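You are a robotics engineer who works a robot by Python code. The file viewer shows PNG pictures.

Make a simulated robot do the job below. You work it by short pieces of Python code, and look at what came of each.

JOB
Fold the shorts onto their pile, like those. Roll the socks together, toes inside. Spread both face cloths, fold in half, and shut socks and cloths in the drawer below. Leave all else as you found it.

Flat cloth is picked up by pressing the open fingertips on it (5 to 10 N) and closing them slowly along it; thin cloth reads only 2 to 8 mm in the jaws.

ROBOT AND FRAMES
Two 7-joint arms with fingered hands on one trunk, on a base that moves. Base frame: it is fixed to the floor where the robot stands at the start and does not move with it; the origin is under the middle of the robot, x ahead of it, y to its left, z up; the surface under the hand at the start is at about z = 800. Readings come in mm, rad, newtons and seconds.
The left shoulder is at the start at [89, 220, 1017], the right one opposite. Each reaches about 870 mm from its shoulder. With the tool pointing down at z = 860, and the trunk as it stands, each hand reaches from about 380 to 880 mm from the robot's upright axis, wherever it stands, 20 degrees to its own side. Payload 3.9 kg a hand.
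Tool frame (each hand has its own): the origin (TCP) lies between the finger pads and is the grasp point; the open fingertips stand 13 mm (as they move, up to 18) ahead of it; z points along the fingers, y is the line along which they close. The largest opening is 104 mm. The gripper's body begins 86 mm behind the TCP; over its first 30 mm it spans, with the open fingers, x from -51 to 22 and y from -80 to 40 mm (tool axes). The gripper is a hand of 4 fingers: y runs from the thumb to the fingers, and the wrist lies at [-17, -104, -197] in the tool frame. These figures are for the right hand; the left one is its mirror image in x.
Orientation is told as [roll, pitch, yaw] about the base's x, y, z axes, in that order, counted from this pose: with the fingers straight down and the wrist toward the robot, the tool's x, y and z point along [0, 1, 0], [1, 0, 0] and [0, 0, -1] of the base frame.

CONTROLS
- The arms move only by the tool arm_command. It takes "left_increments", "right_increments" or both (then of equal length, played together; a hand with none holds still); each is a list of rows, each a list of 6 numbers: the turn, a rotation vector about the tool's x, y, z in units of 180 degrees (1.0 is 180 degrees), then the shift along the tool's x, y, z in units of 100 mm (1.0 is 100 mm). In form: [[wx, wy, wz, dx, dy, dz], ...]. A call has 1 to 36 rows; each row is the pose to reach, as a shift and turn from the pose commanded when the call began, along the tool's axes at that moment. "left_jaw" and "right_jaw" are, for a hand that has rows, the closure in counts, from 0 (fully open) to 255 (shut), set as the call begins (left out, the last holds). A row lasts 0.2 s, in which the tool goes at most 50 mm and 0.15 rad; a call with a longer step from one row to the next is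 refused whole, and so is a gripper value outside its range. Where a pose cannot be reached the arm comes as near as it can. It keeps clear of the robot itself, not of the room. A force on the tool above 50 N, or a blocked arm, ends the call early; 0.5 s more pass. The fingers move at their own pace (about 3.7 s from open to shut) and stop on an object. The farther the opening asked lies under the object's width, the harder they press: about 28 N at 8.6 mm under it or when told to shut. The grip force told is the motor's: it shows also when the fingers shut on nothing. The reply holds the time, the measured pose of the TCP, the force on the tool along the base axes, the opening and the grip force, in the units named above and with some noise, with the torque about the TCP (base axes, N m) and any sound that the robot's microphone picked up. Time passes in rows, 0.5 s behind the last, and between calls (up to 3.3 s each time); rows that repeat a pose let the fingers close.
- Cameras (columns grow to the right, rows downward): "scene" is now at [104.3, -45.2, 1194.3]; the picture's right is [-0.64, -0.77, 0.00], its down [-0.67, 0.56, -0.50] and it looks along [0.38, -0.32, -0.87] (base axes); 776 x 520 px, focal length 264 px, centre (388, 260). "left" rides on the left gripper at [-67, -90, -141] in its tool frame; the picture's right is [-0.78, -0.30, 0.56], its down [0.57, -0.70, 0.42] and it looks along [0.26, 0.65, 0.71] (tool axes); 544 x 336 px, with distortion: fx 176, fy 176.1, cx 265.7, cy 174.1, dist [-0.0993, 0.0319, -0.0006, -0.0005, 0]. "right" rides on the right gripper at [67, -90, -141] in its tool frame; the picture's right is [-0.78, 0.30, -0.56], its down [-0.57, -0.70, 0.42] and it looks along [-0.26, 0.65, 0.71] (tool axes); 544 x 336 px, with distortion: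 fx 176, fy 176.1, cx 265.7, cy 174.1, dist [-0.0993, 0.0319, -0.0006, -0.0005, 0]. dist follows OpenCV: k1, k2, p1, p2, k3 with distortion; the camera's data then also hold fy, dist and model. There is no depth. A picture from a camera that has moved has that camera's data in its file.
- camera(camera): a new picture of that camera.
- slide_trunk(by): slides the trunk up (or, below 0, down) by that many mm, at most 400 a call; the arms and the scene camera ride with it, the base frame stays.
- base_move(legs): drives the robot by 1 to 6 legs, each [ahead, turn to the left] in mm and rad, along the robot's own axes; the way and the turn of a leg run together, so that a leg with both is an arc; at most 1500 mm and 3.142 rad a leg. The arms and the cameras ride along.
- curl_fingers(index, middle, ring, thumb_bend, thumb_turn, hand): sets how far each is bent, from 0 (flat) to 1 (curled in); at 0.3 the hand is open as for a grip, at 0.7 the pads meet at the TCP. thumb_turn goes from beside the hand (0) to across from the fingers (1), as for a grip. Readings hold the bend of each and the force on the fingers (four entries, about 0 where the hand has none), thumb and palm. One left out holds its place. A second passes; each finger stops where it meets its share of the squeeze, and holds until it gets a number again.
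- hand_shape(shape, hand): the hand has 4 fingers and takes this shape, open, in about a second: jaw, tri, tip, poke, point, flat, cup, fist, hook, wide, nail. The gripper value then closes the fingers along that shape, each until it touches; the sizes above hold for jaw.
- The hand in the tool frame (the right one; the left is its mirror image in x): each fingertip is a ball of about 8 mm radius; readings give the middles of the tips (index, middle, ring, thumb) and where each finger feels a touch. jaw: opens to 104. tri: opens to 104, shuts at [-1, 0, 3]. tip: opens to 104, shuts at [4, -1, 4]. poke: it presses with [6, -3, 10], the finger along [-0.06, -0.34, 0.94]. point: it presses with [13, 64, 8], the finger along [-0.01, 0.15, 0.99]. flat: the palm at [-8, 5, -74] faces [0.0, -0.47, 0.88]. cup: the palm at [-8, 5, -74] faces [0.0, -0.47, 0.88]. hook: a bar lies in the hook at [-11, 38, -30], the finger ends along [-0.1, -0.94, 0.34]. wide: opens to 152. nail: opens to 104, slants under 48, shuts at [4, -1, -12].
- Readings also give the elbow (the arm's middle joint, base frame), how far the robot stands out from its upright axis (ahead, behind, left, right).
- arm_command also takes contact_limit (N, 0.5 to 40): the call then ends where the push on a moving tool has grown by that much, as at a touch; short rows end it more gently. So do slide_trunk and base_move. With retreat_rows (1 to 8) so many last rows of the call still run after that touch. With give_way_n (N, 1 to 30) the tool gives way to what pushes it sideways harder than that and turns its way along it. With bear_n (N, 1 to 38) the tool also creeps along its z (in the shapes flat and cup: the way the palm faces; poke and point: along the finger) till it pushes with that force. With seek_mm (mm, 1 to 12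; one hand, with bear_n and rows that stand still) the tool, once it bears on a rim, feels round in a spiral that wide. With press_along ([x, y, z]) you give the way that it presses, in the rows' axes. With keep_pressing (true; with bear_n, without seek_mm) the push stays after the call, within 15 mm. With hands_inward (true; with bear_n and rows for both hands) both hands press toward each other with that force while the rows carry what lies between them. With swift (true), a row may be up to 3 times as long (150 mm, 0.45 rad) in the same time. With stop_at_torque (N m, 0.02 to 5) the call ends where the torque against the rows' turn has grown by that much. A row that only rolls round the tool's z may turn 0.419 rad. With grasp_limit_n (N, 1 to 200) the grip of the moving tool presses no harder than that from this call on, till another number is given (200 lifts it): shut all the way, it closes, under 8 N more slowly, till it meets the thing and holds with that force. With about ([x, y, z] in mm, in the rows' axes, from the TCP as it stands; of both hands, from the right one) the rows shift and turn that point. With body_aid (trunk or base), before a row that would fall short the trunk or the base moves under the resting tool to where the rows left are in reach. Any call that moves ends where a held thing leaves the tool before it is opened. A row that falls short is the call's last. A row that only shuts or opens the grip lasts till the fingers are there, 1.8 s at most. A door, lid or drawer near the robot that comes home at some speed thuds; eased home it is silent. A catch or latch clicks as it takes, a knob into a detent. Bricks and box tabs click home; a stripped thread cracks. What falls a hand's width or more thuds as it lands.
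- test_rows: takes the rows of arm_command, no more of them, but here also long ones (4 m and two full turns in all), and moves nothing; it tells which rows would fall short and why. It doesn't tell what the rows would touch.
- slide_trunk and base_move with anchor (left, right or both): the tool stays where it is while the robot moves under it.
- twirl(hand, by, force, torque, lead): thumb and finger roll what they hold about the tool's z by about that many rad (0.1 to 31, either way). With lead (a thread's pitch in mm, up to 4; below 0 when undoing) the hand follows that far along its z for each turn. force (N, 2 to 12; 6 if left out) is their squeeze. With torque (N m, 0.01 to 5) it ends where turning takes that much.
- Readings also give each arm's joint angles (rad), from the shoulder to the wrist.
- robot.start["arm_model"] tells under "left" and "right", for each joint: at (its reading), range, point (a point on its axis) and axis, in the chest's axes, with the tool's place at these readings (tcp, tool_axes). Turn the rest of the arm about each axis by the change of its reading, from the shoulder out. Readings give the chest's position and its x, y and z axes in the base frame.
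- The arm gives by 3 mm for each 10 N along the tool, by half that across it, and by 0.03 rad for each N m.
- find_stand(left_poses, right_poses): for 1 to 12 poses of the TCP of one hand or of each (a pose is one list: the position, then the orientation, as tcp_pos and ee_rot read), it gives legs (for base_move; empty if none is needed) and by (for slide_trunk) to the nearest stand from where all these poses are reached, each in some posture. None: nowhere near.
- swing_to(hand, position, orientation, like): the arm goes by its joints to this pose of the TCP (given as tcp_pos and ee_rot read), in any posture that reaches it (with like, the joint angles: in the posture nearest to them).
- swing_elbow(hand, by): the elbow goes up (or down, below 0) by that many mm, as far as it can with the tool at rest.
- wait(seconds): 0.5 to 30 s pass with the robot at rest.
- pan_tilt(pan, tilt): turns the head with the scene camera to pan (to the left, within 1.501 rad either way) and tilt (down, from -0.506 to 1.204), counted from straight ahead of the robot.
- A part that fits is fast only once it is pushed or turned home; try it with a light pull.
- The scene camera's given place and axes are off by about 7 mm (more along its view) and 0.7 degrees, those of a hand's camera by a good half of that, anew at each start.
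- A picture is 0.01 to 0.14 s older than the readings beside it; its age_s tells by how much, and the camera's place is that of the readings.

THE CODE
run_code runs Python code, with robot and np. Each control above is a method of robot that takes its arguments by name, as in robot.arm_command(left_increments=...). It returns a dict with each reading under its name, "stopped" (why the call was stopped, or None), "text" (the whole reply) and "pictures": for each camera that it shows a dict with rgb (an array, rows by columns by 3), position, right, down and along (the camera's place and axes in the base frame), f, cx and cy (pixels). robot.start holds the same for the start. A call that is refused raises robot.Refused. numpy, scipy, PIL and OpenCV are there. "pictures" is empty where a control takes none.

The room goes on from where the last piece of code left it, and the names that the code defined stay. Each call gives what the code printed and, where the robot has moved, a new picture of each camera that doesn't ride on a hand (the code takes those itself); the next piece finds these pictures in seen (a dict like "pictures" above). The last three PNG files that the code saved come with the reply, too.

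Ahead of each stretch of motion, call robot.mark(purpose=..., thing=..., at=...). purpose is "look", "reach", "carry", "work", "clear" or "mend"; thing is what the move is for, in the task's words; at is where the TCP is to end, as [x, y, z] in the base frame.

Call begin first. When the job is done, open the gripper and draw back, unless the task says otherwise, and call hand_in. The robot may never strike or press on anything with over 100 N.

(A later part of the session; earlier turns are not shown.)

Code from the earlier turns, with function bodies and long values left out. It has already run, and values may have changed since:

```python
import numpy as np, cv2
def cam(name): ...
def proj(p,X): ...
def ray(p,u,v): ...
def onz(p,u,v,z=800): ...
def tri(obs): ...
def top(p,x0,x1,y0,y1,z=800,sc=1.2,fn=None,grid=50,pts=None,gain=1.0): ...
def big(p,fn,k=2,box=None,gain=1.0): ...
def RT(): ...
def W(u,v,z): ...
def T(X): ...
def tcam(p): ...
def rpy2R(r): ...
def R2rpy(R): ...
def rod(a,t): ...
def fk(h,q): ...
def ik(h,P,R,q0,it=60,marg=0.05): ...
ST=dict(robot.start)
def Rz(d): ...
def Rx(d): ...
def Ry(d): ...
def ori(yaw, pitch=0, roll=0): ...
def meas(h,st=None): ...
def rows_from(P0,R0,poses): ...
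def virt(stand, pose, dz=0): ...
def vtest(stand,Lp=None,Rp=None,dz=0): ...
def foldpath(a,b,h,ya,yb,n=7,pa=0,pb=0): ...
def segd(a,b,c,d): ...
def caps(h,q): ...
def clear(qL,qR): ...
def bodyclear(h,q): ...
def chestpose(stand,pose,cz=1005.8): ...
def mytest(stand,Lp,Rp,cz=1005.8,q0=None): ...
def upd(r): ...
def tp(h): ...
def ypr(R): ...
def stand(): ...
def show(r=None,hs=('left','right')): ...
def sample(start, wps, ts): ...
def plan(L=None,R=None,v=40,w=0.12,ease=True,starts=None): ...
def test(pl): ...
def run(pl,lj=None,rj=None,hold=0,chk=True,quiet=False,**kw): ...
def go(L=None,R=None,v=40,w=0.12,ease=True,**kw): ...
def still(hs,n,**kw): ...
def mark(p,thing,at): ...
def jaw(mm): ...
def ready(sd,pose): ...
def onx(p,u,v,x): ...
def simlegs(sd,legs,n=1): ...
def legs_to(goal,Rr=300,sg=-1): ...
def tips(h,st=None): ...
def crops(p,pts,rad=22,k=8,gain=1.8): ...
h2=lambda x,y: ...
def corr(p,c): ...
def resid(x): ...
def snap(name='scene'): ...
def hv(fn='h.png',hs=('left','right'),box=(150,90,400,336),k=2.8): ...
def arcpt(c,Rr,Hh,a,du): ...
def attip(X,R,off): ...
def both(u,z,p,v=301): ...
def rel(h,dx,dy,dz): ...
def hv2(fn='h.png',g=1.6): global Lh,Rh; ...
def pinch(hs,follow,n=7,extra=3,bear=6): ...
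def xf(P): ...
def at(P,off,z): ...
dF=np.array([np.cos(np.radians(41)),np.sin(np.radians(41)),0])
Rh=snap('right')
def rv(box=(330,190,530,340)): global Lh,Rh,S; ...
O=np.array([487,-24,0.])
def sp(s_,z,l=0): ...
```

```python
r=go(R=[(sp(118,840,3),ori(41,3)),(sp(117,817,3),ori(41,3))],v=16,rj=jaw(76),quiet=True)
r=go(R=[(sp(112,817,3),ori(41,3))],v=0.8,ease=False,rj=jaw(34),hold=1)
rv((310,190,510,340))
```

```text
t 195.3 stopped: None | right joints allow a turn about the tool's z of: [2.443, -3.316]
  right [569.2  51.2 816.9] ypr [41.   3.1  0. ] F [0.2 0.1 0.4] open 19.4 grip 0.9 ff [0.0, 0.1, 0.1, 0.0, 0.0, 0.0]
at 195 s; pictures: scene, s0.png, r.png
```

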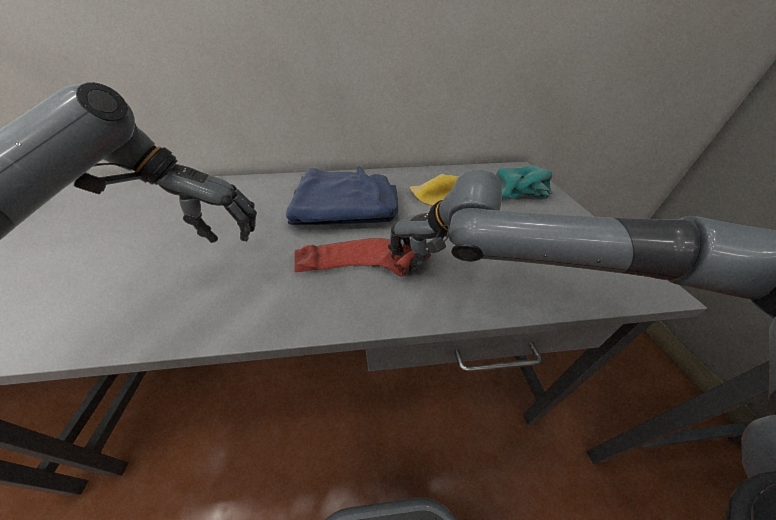

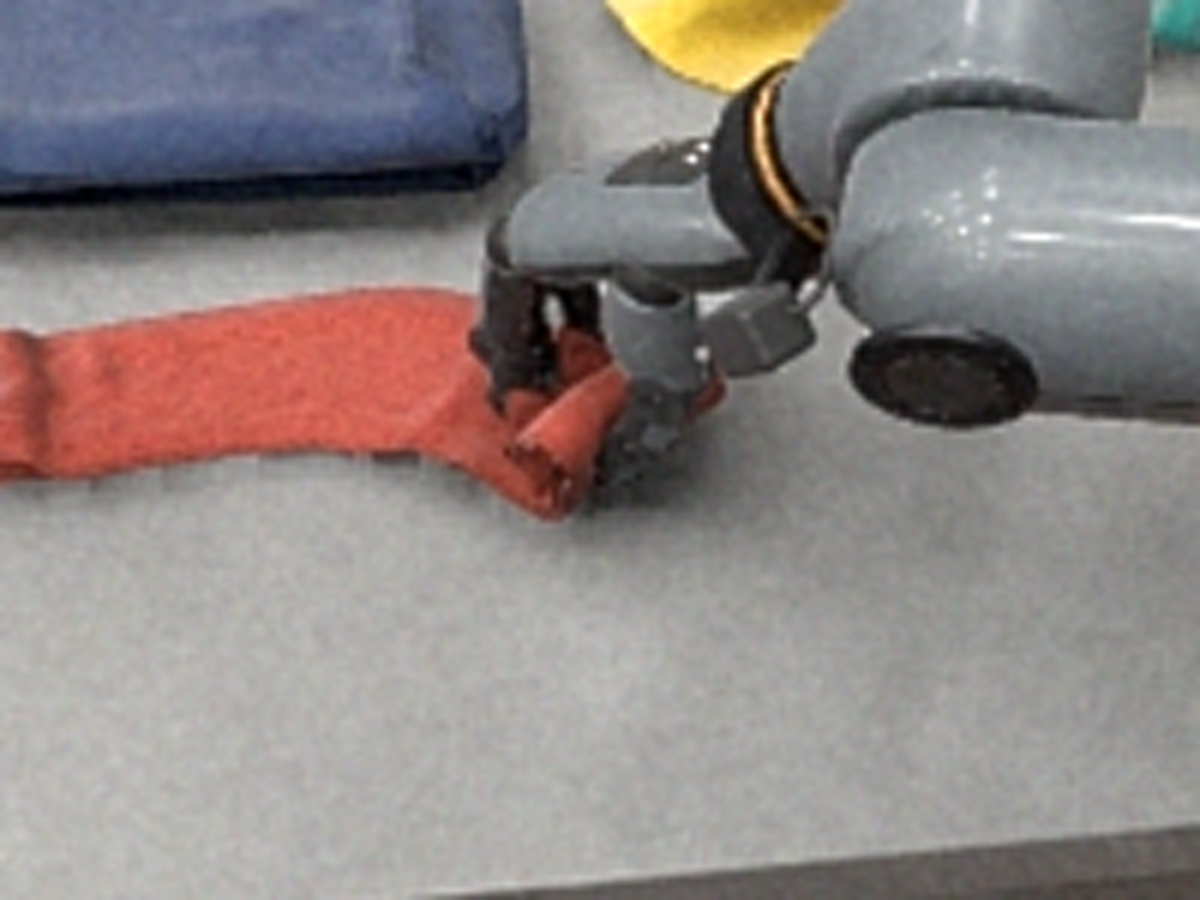

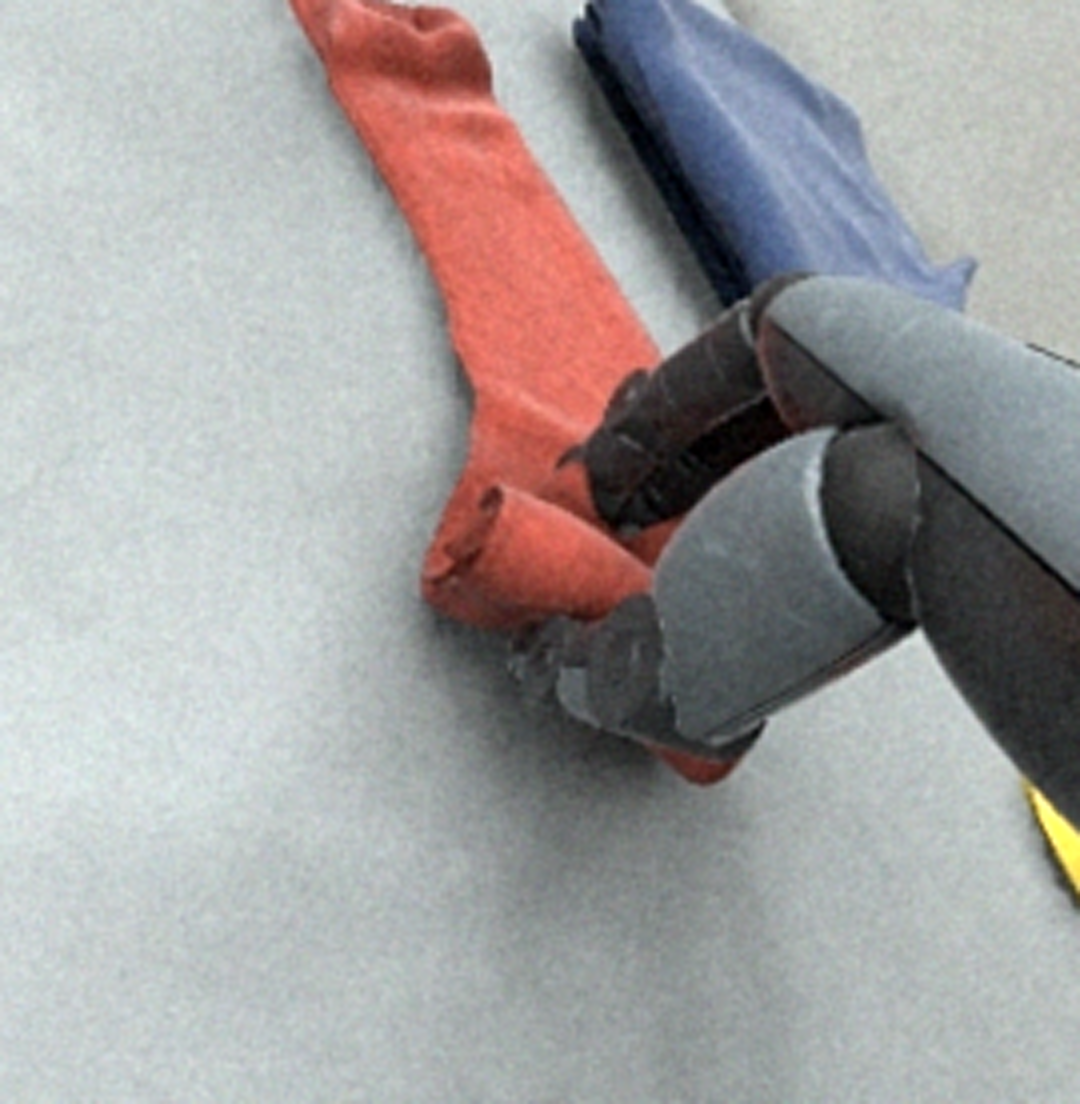

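```python
def sc(X): 
    X=np.asarray(X)-O;return np.stack([X@dF,X@[-dF[1],dF[0],0],X[...,2]],-1)
print(ST['right_fingertips'],ST['right_bend']);print(sc(tips('right')))
P,R=tp('right');ft=np.array(ST['right_fingertips'])[:2].mean(0);ft[0]=0;F0=P+R@ft
wp=[attip(F0+dF*a+[0,0,b],ori(41,p),ft) for a,b,p in [(1,2,-20),(4,4,-40),(8,6,-58)]]
r=go(R=wp,v=12,w=0.11)
print(sc(tips('right')))
rv((310,190,510,340))
```

```text
[[7.6, 15.2, 2.6], [-11.3, 16.3, 4.3], [-30.1, 11.6, 0.6], [-0.4, -18.2, 1.6]] [0.65, 0.64, 0.68, 0.62, 1.0]
[[126.7  10.5 815.1]
 [127.8  -8.4 813.5]
 [122.9 -27.2 816.9]
 [ 93.3   2.5 814.3]]
t 198.2 stopped: None | right joints allow a turn about the tool's z of: [1.571, -0.349]
  right [582.9  63.9 836.6] ypr [ 40.6 -58.2  -0.4] F [ 0.9 -1.2 -2.1] open 20.0 grip 0.5 ff [0.1, 0.1, 0.0, 0.1, 0.1, 0.0]
[[135.9  10.9 822.3]
 [135.   -8.  820.5]
 [135.6 -26.8 826.5]
 [118.5   3.9 851.7]]
at 198 s; pictures: scene, s0.png, r.png
```

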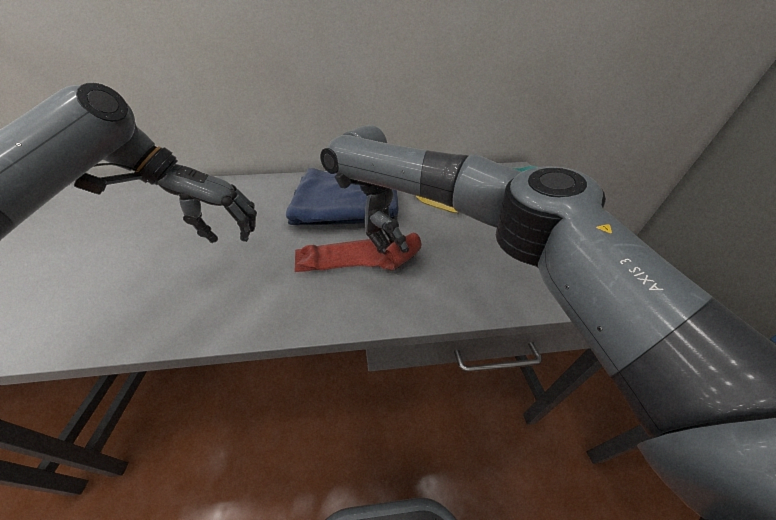

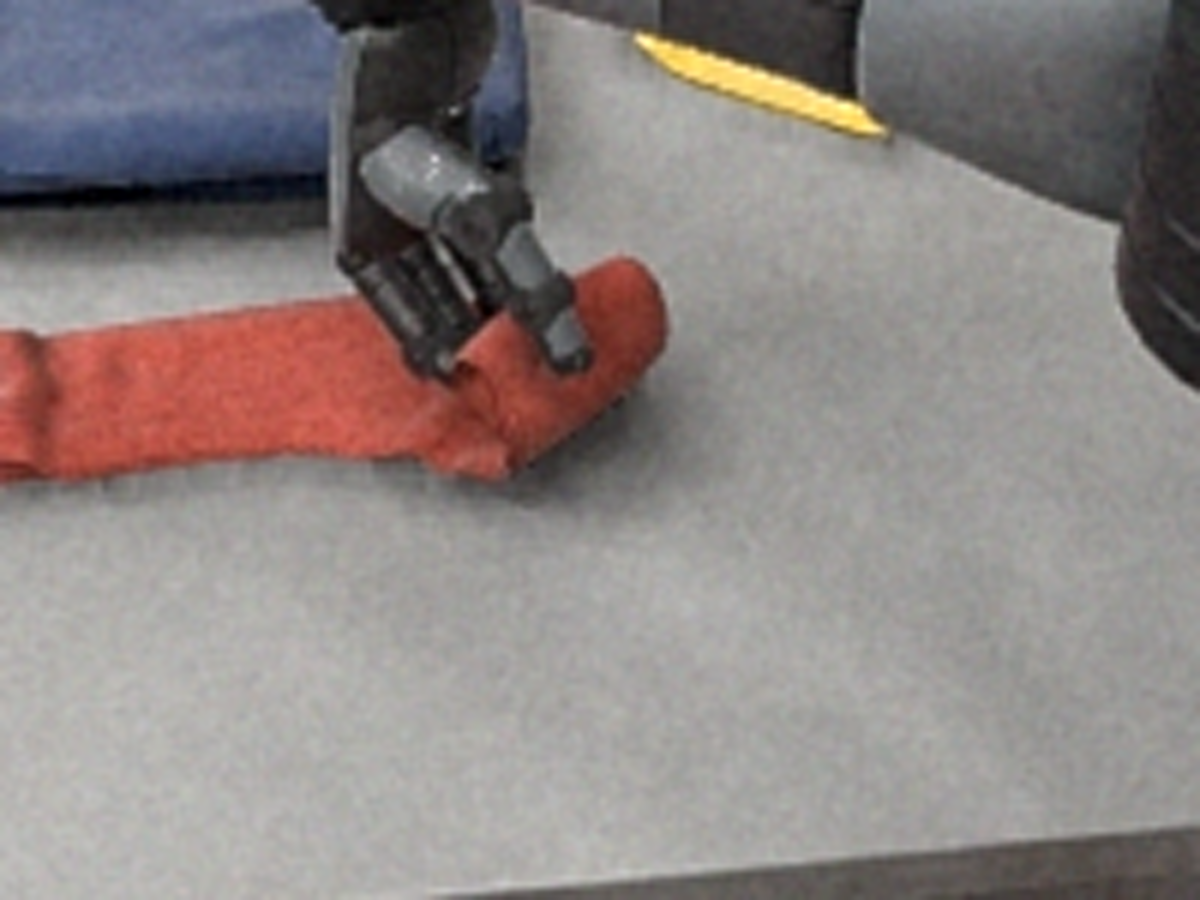

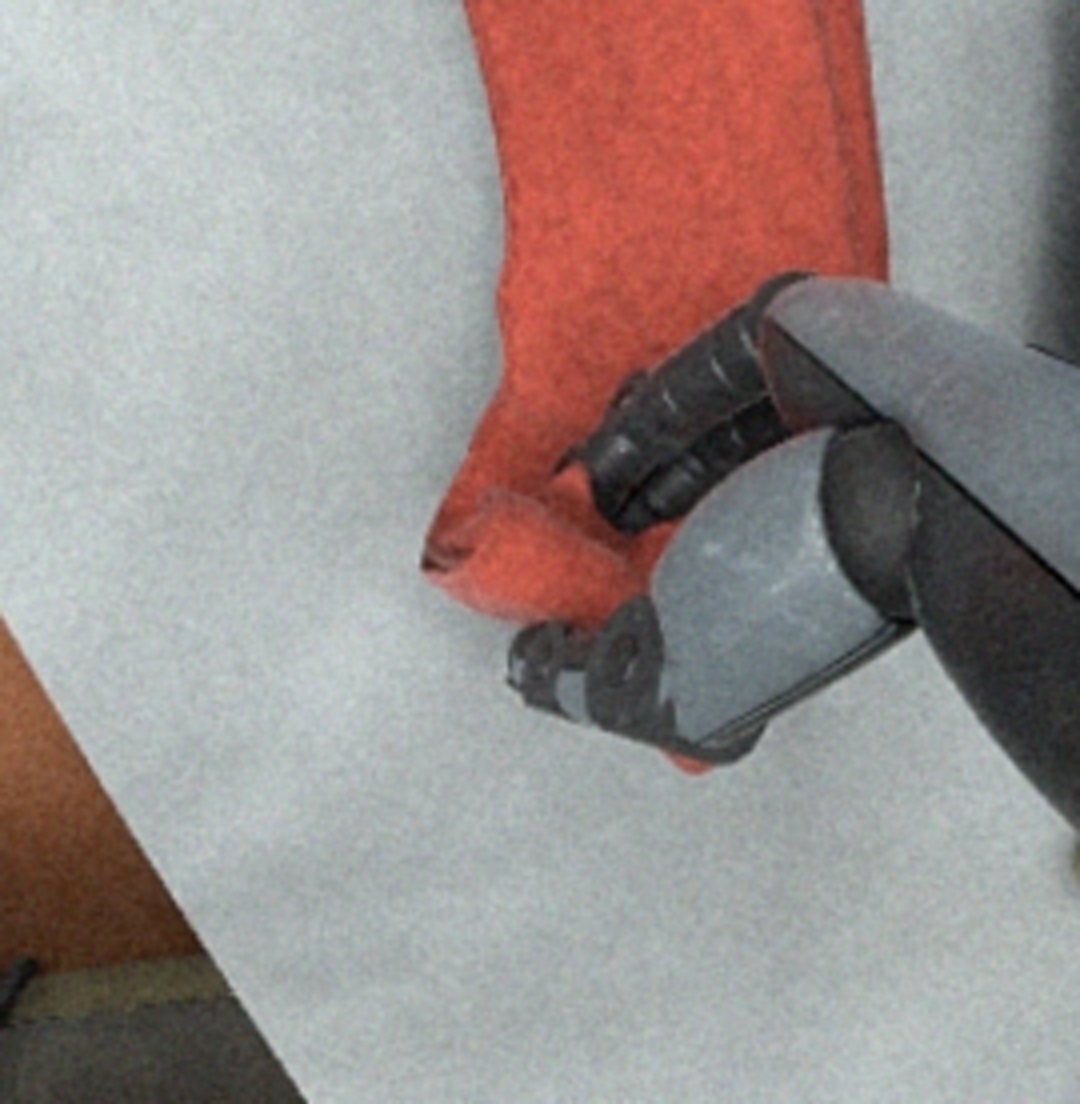

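```python
def thumbpose(X,yaw,pitch,op): return attip(X,ori(yaw,pitch),[0,-(op/2+8.5),2.5])
seq=[]
for i in range(1,9):
    op=min(19+5.6*i,56);t=i/8
    seq.append(thumbpose(sp(118.5+14*t,851.7-13*t**1.5,3.5),41,-58+6.5*i,op))
r=run({'right':seq},rj=jaw(56))
print(sc(tips('right')))
rv((310,190,510,340))
```

```text
t 200.3 stopped: None | right joints allow a turn about the tool's z of: [2.793, -1.745]
  right [613.   90.2 836.5] ypr [41.1 -5.7  0.2] F [ 0.7  0.  -0.2] open 56.8 grip 0.1 ff [0.0, 0.0, 0.1, 0.0, 0.1, 0.1]
[[205.2  13.6 829.2]
 [205.7  -8.  829.2]
 [205.1 -29.5 832.7]
 [133.2   3.4 837.4]]
at 200 s; pictures: scene, s0.png, r.png
```

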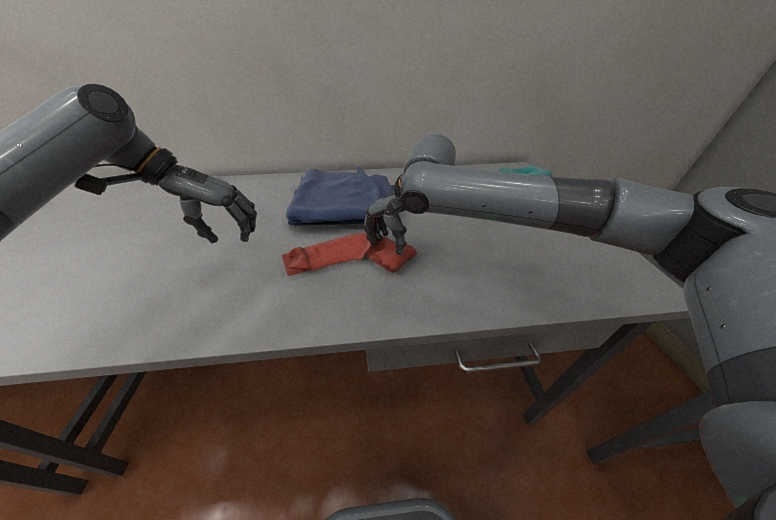

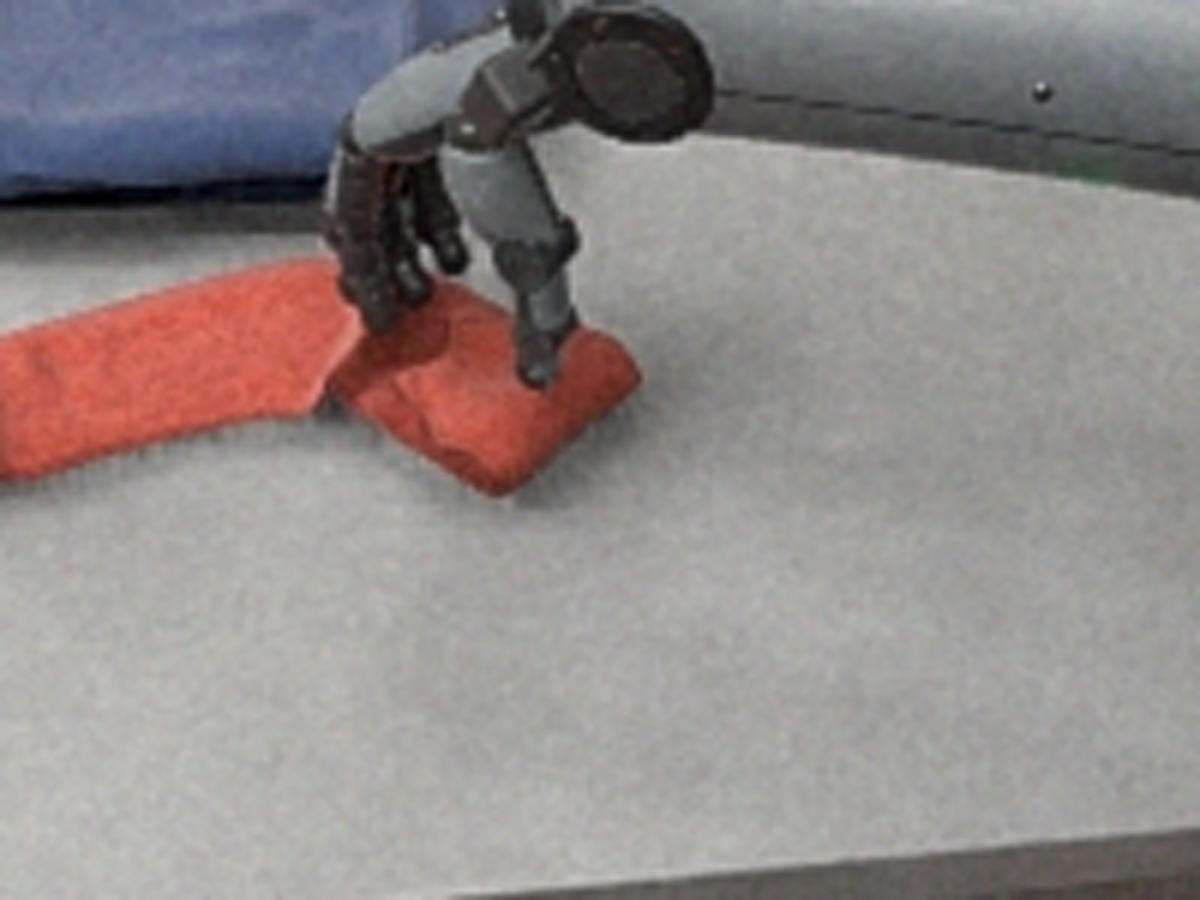

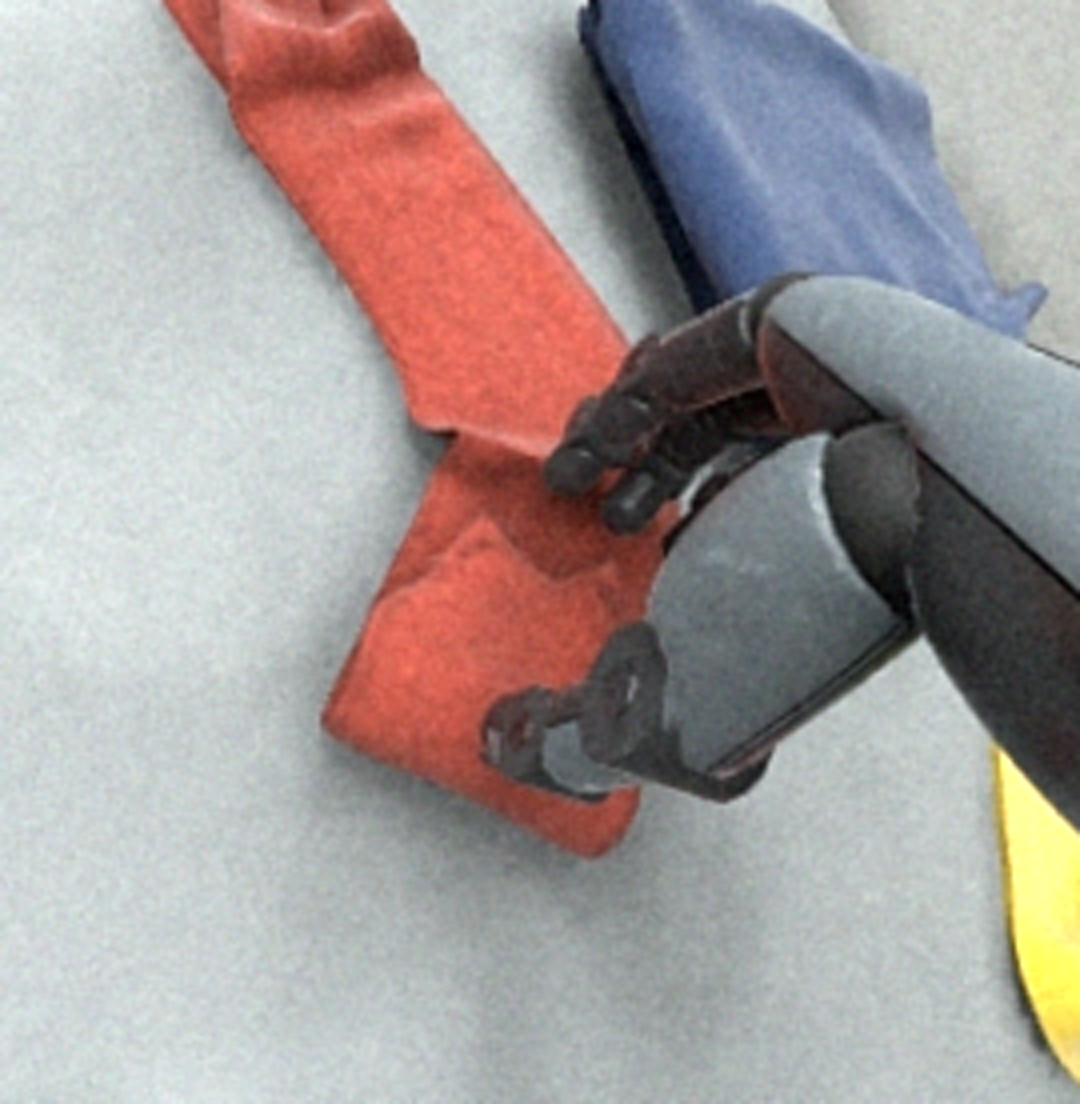

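```python
mark('mend','socks',sp(130,860))
r=go(R=[(sp(160,862,3),ori(41,0)),(sp(130,868,3),ori(41,3))],v=18,rj=jaw(44))
rv((290,190,490,340));top(Rh,480,760,-40,360,z=812,sc=3,fn='t1.png',gain=1.6,pts=tips('right'));
```

```text
t 201.9 stopped: None | right joints allow a turn about the tool's z of: [2.618, -3.316]
  right [583.1  63.5 868.2] ypr [41.   2.6 -0.1] F [0.3 0.4 0.7] open 43.8 grip 0.1 ff [0.1, 0.1, 0.0, 0.1, 0.0, 0.0]
at 202 s; pictures: scene, s0.png, r.png, t1.png
```

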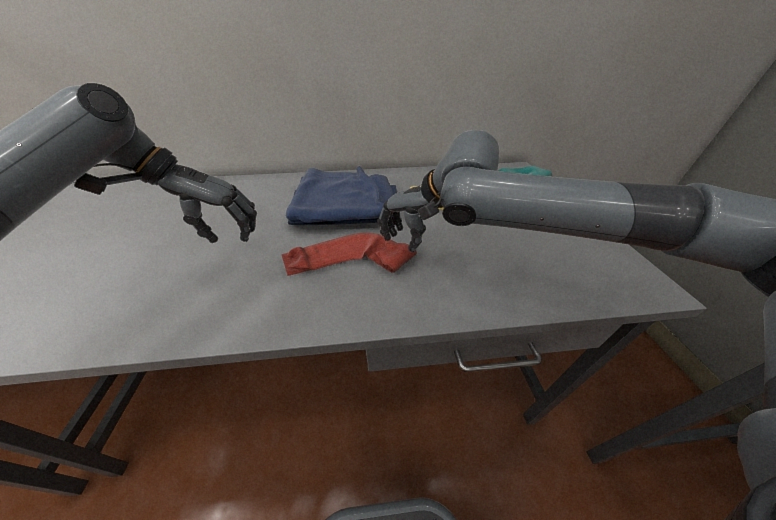

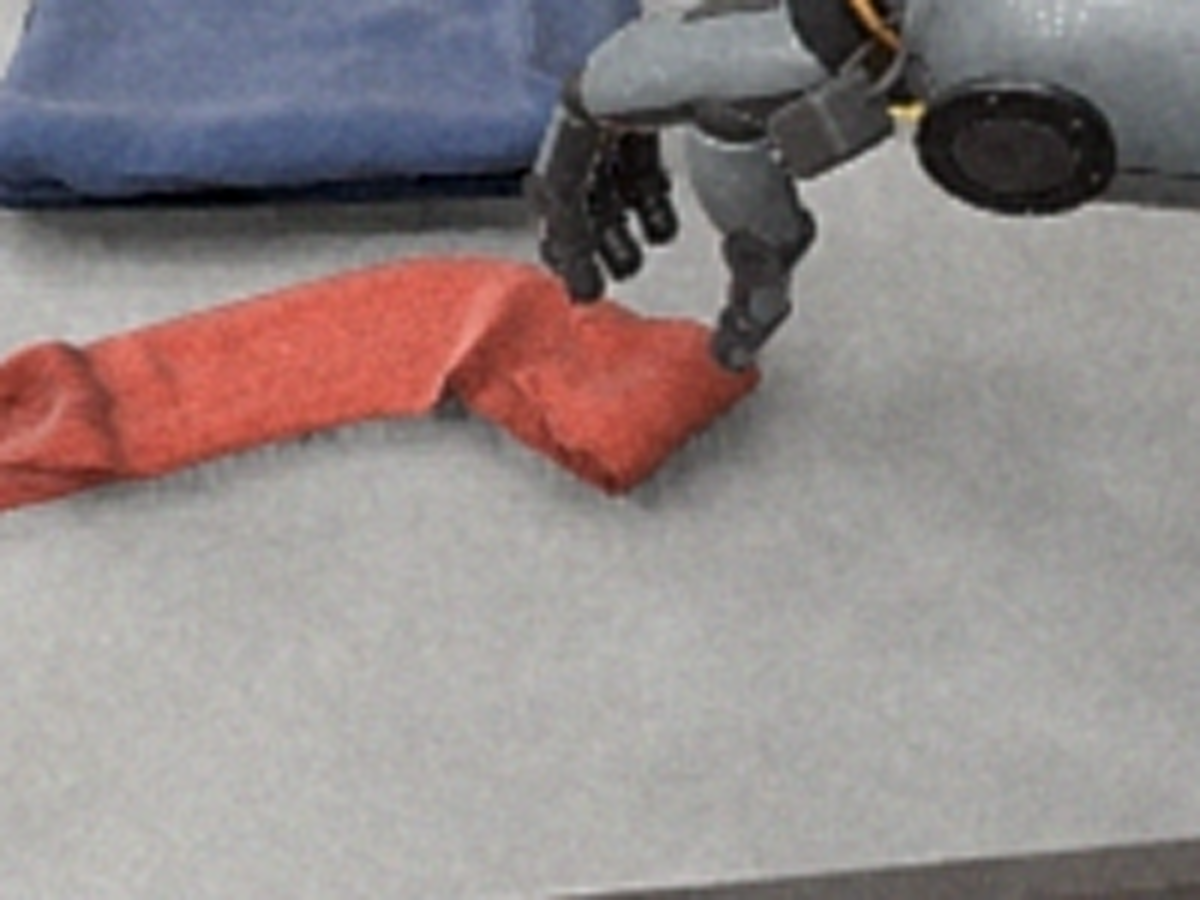

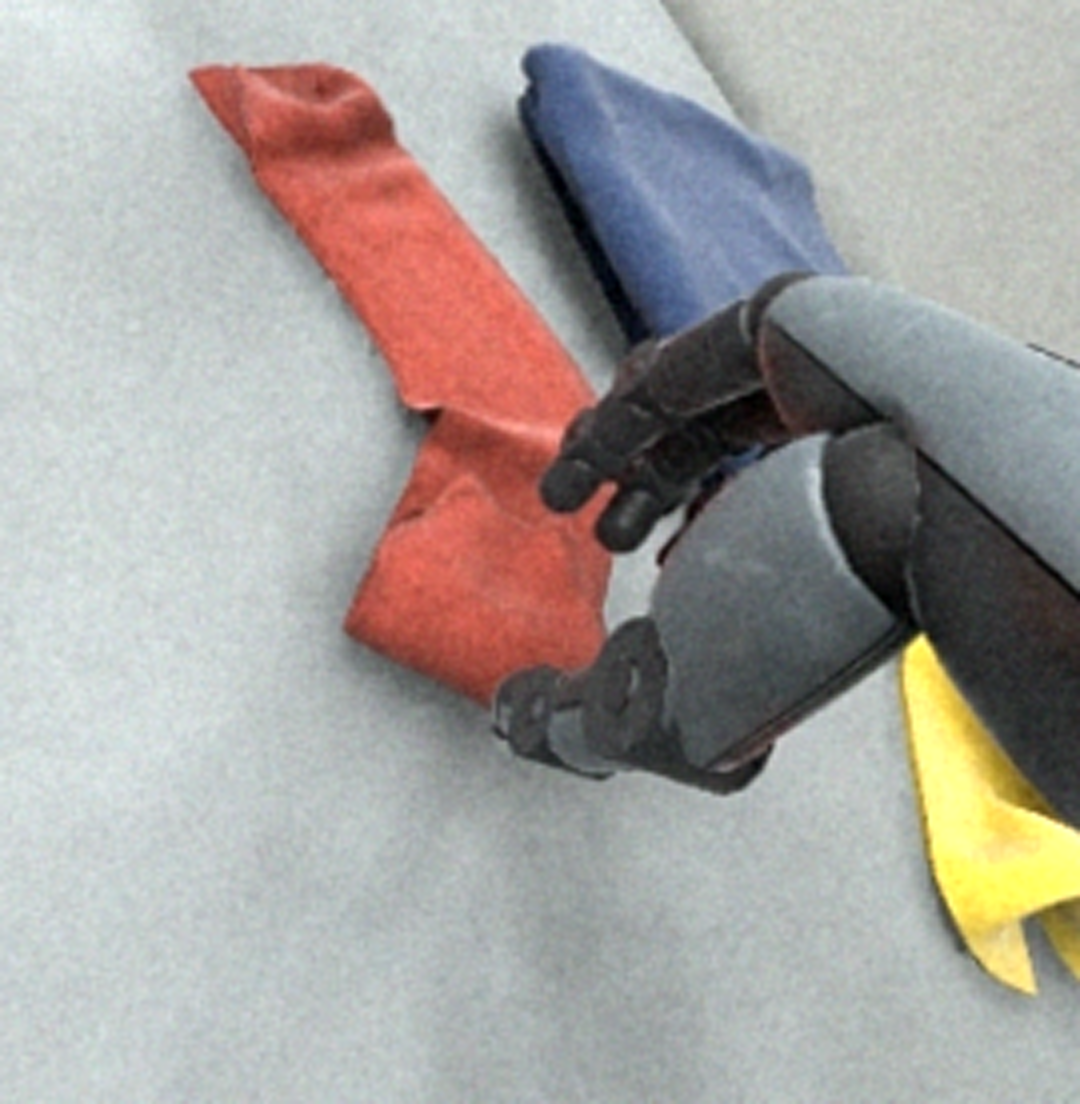

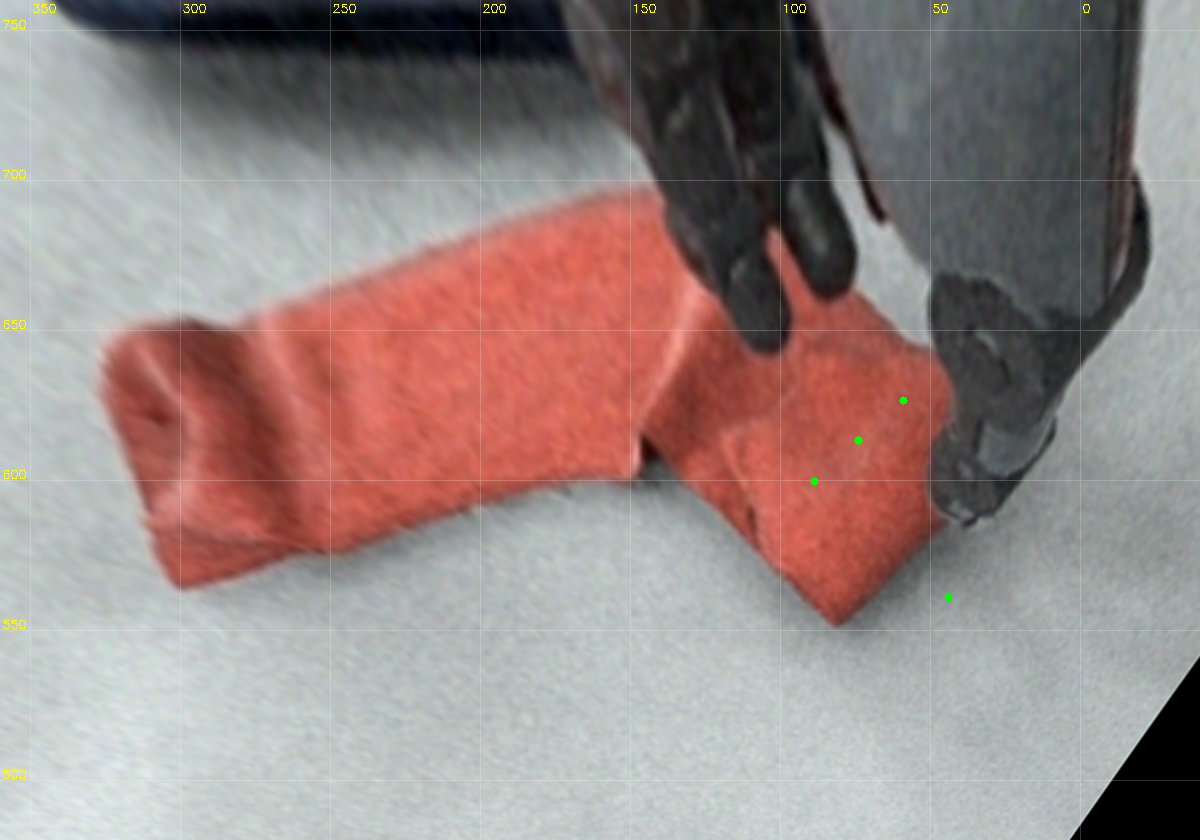

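```python
mark('work','socks',[630,137,832])
a=thumbpose(sp(104,830,-1),41,24,30);b=thumbpose(sp(107,806,-1),41,24,30)
r=go(R=[a],v=18,rj=jaw(30),quiet=True)
r=go(R=[b],v=5,ease=False,contact_limit=3)
print(sc(tips('right')),ST['right_fingertips'])
rv((310,190,510,340))
```

```text
t 205.0 stopped: stopped in row 5 (right hand): the force on the tool changed by as much as was asked; the commanded pose now lies on the row's line, as far along as the tool got | right joints allow a turn about the tool's z of: [2.269, -0.175] stopped in row 5 (right hand): the force on the tool changed by as much as was asked; the commanded pose now lies on the row's line, as far along as the tool got
  right [583.4  59.1 820.8] ypr [40.9 24.  -0. ] F [0.6 0.2 1.8] open 31.0 grip 0.1 ff [0.0, 0.1, 0.0, 0.1, 0.9, 0.0]
[[149.4   8.5 826. ]
 [149.8 -11.9 826.1]
 [148.3 -31.4 830.6]
 [106.   -0.9 809.6]] [[9.1, 22.3, 4.2], [-11.3, 22.8, 4.3], [-30.8, 23.2, -0.4], [-0.3, -24.0, 1.6]]
at 205 s; pictures: scene, s0.png, r.png
```

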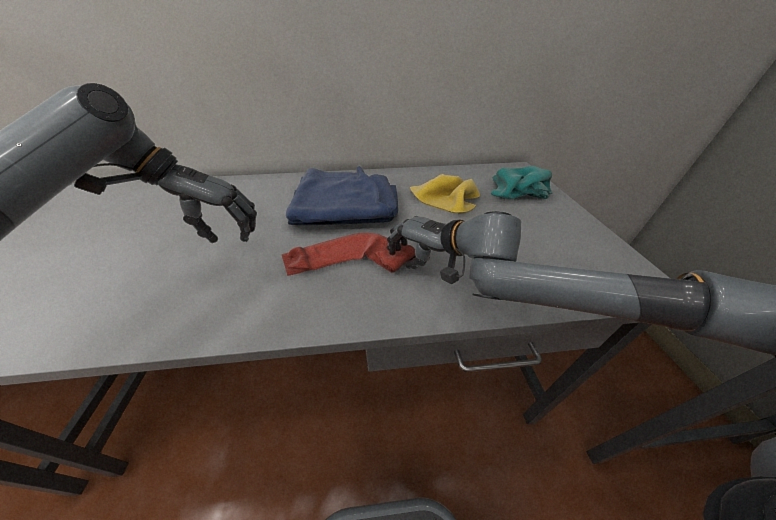

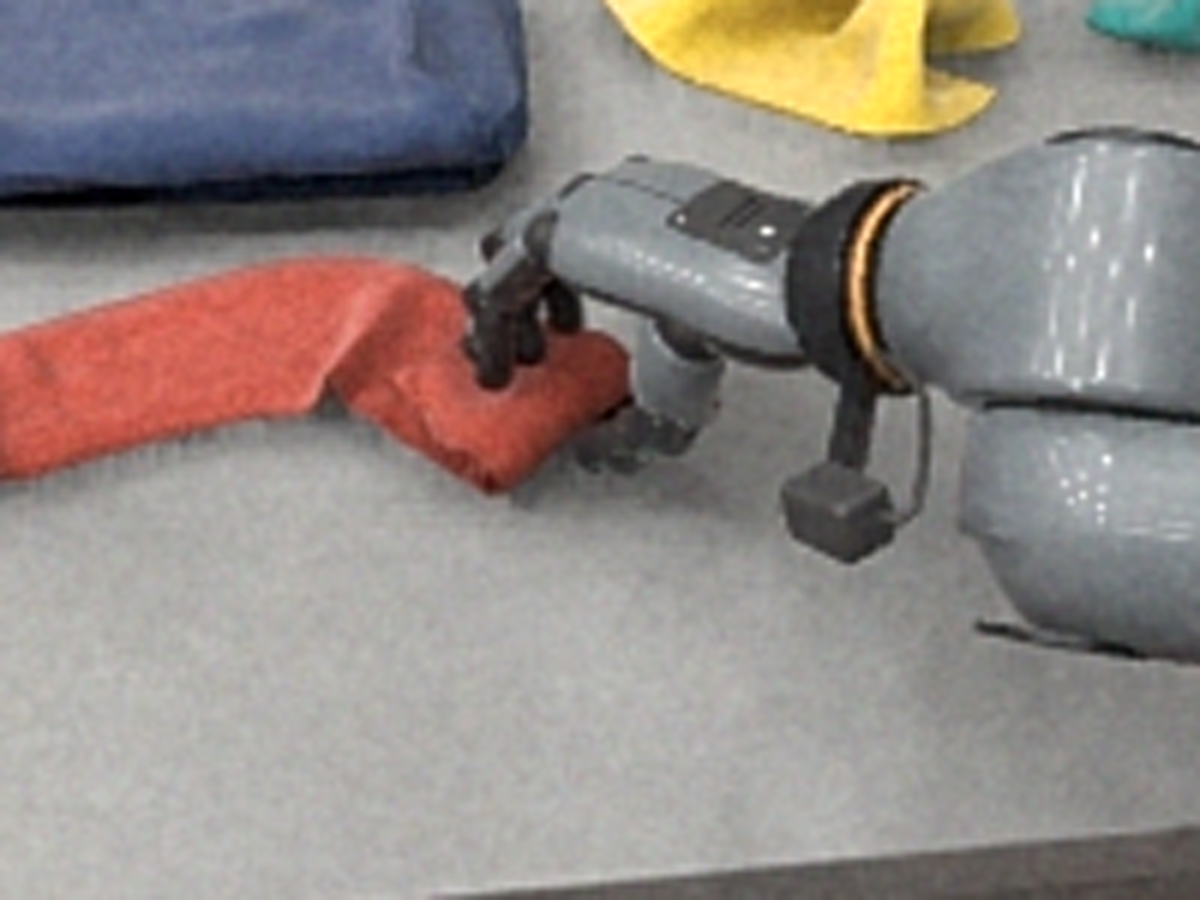

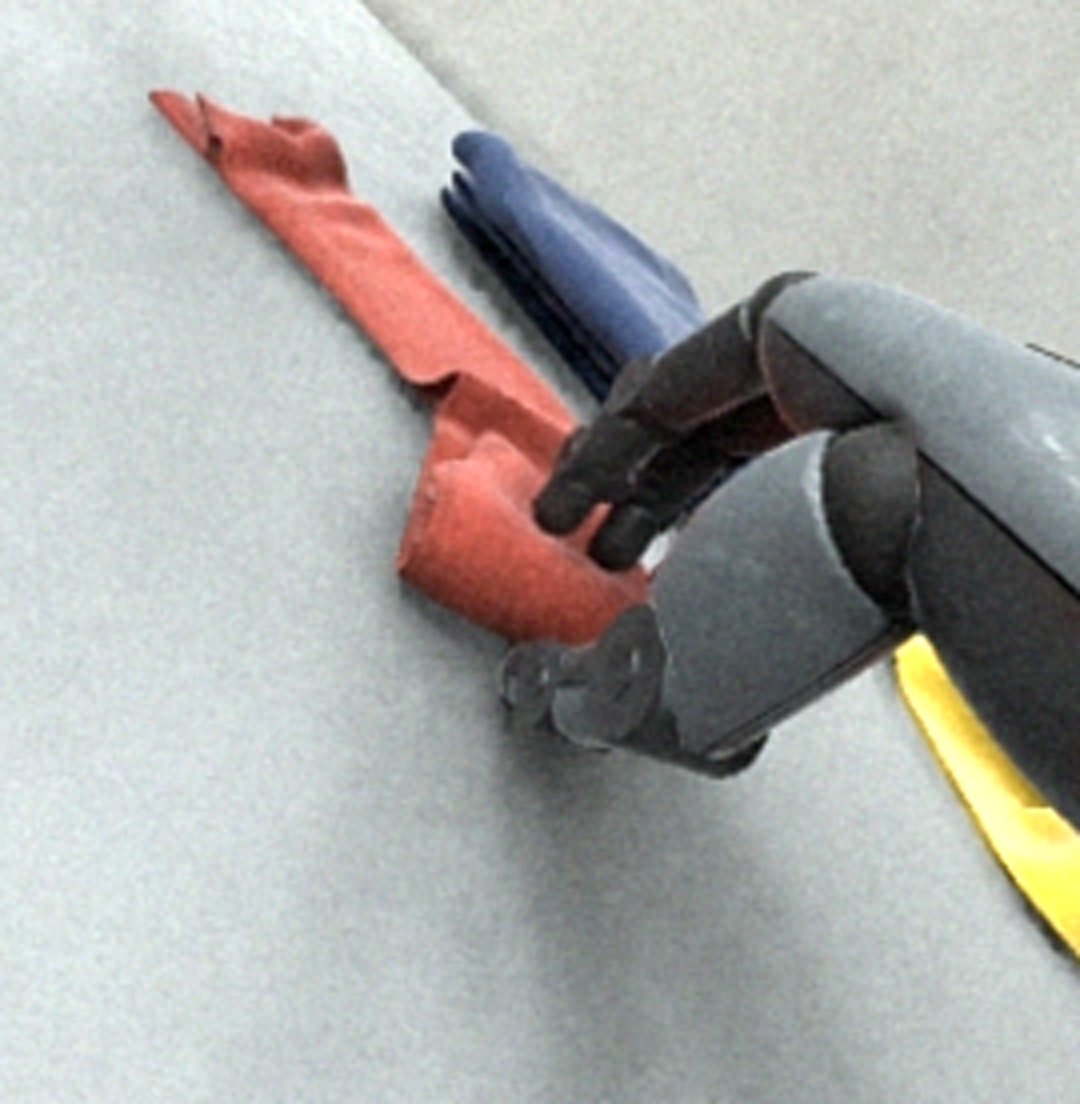

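```python
r=go(R=[(sp(131,815.5,-1),ori(41,24))],v=1.2,ease=False,rj=255,hold=2)
print(ST['right_fingertips'])
r=go(R=[(sp(138,838,-2),ori(45,12)),(sp(163,858,-2),ori(53,-5))],v=12)
rv((310,190,510,340))
```

```text
t 207.1 stopped: None | right joints allow a turn about the tool's z of: [2.269, -0.175]
  right [586.9  61.6 817.4] ypr [40.9 24.2  0. ] F [0.2 0.6 3.8] open 0.0 grip 28.0 ff [0.0, 0.0, 0.1, 0.0, 0.1, 0.0]
[[6.8, 5.8, 4.7], [-11.2, 4.4, 5.8], [-28.4, -0.1, 1.0], [-0.9, -9.1, 3.5]]
t 209.0 stopped: None | right joints allow a turn about the tool's z of: [2.967, -1.571]
  right [611.3  81.  856.2] ypr [53.1 -5.   0. ] F [-0.2 -0.2  0. ] open 0.0 grip 28.1 ff [0.1, 0.0, 0.0, 0.1, 0.0, 0.0]
at 209 s; pictures: scene, s0.png, r.png
```

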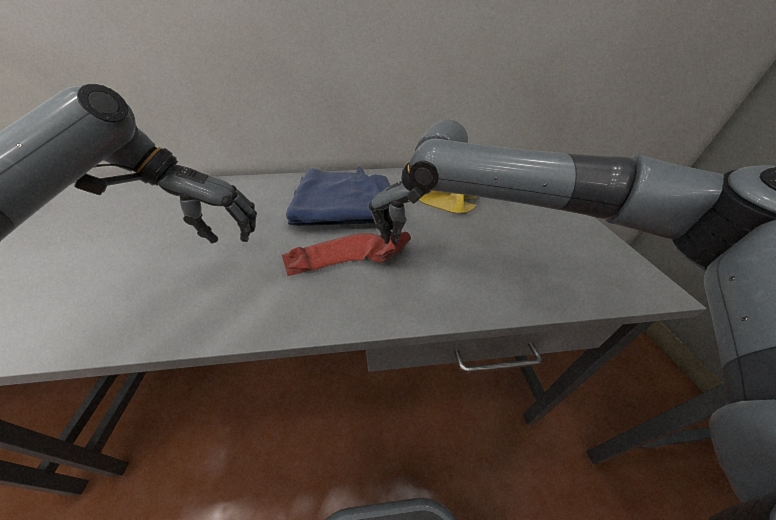

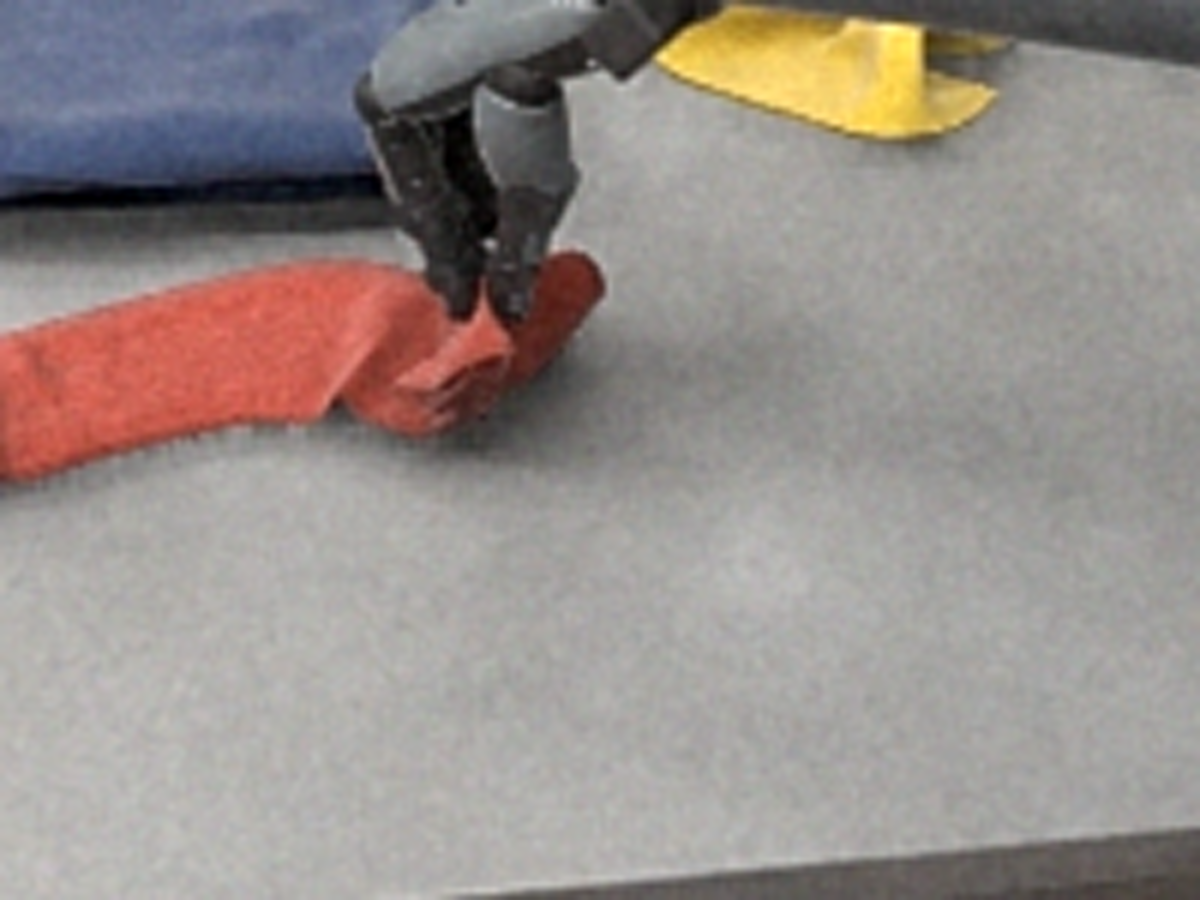

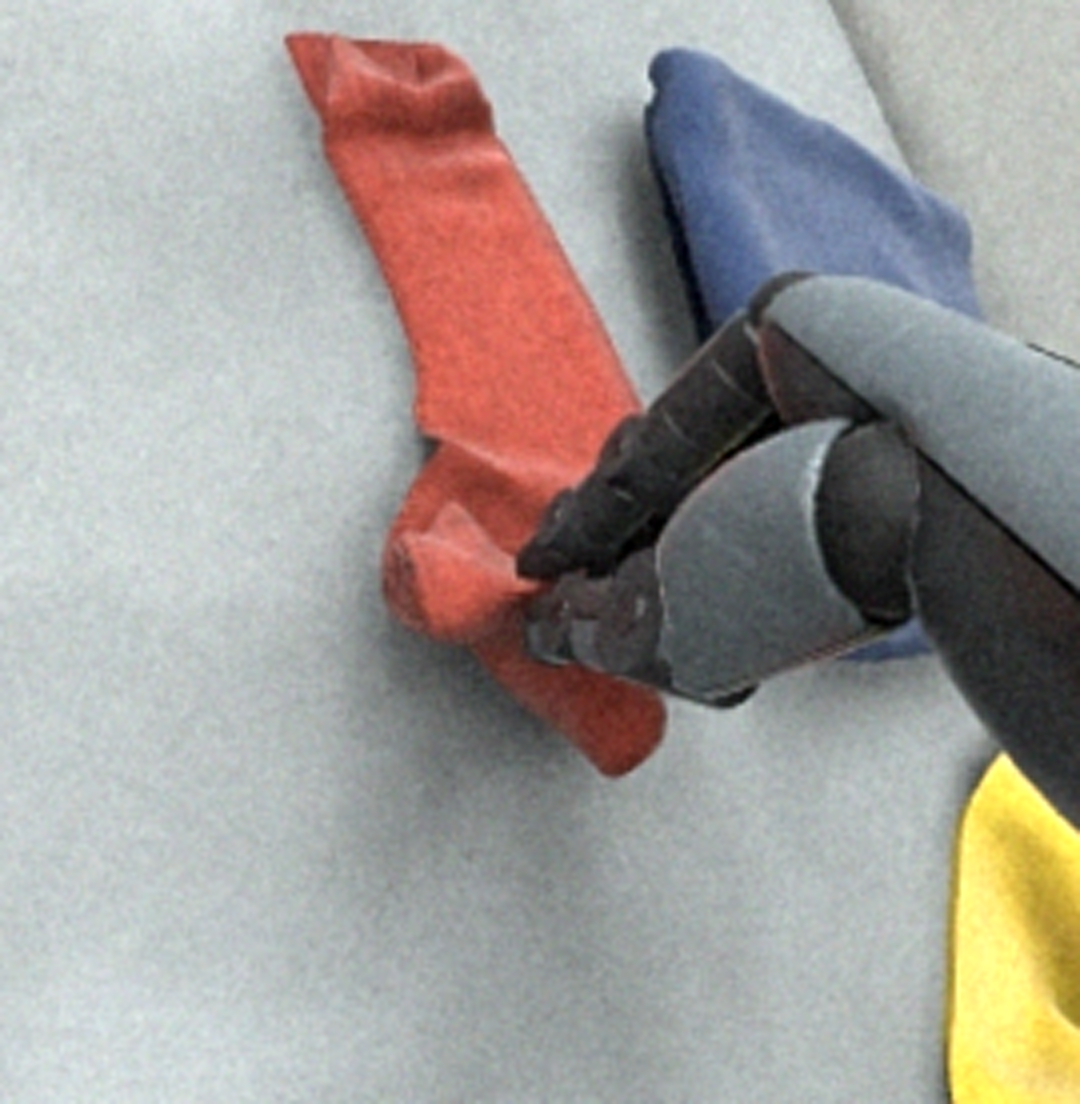

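```python
r=go(R=[([617,93,848],ori(60,-38)),([621,105,834],ori(66,-52))],v=10)
rv((300,190,500,340))
```

```text
t 211.4 stopped: None | right joints allow a turn about the tool's z of: [1.92, 0.0]
  right [620.7 105.7 834. ] ypr [ 66.3 -52.2   0.4] F [ 1.2 -1.9 -1.2] open 0.0 grip 27.9 ff [0.1, 0.0, 0.0, 0.0, 0.1, 0.0]
at 211 s; pictures: scene, s0.png, r.png
```

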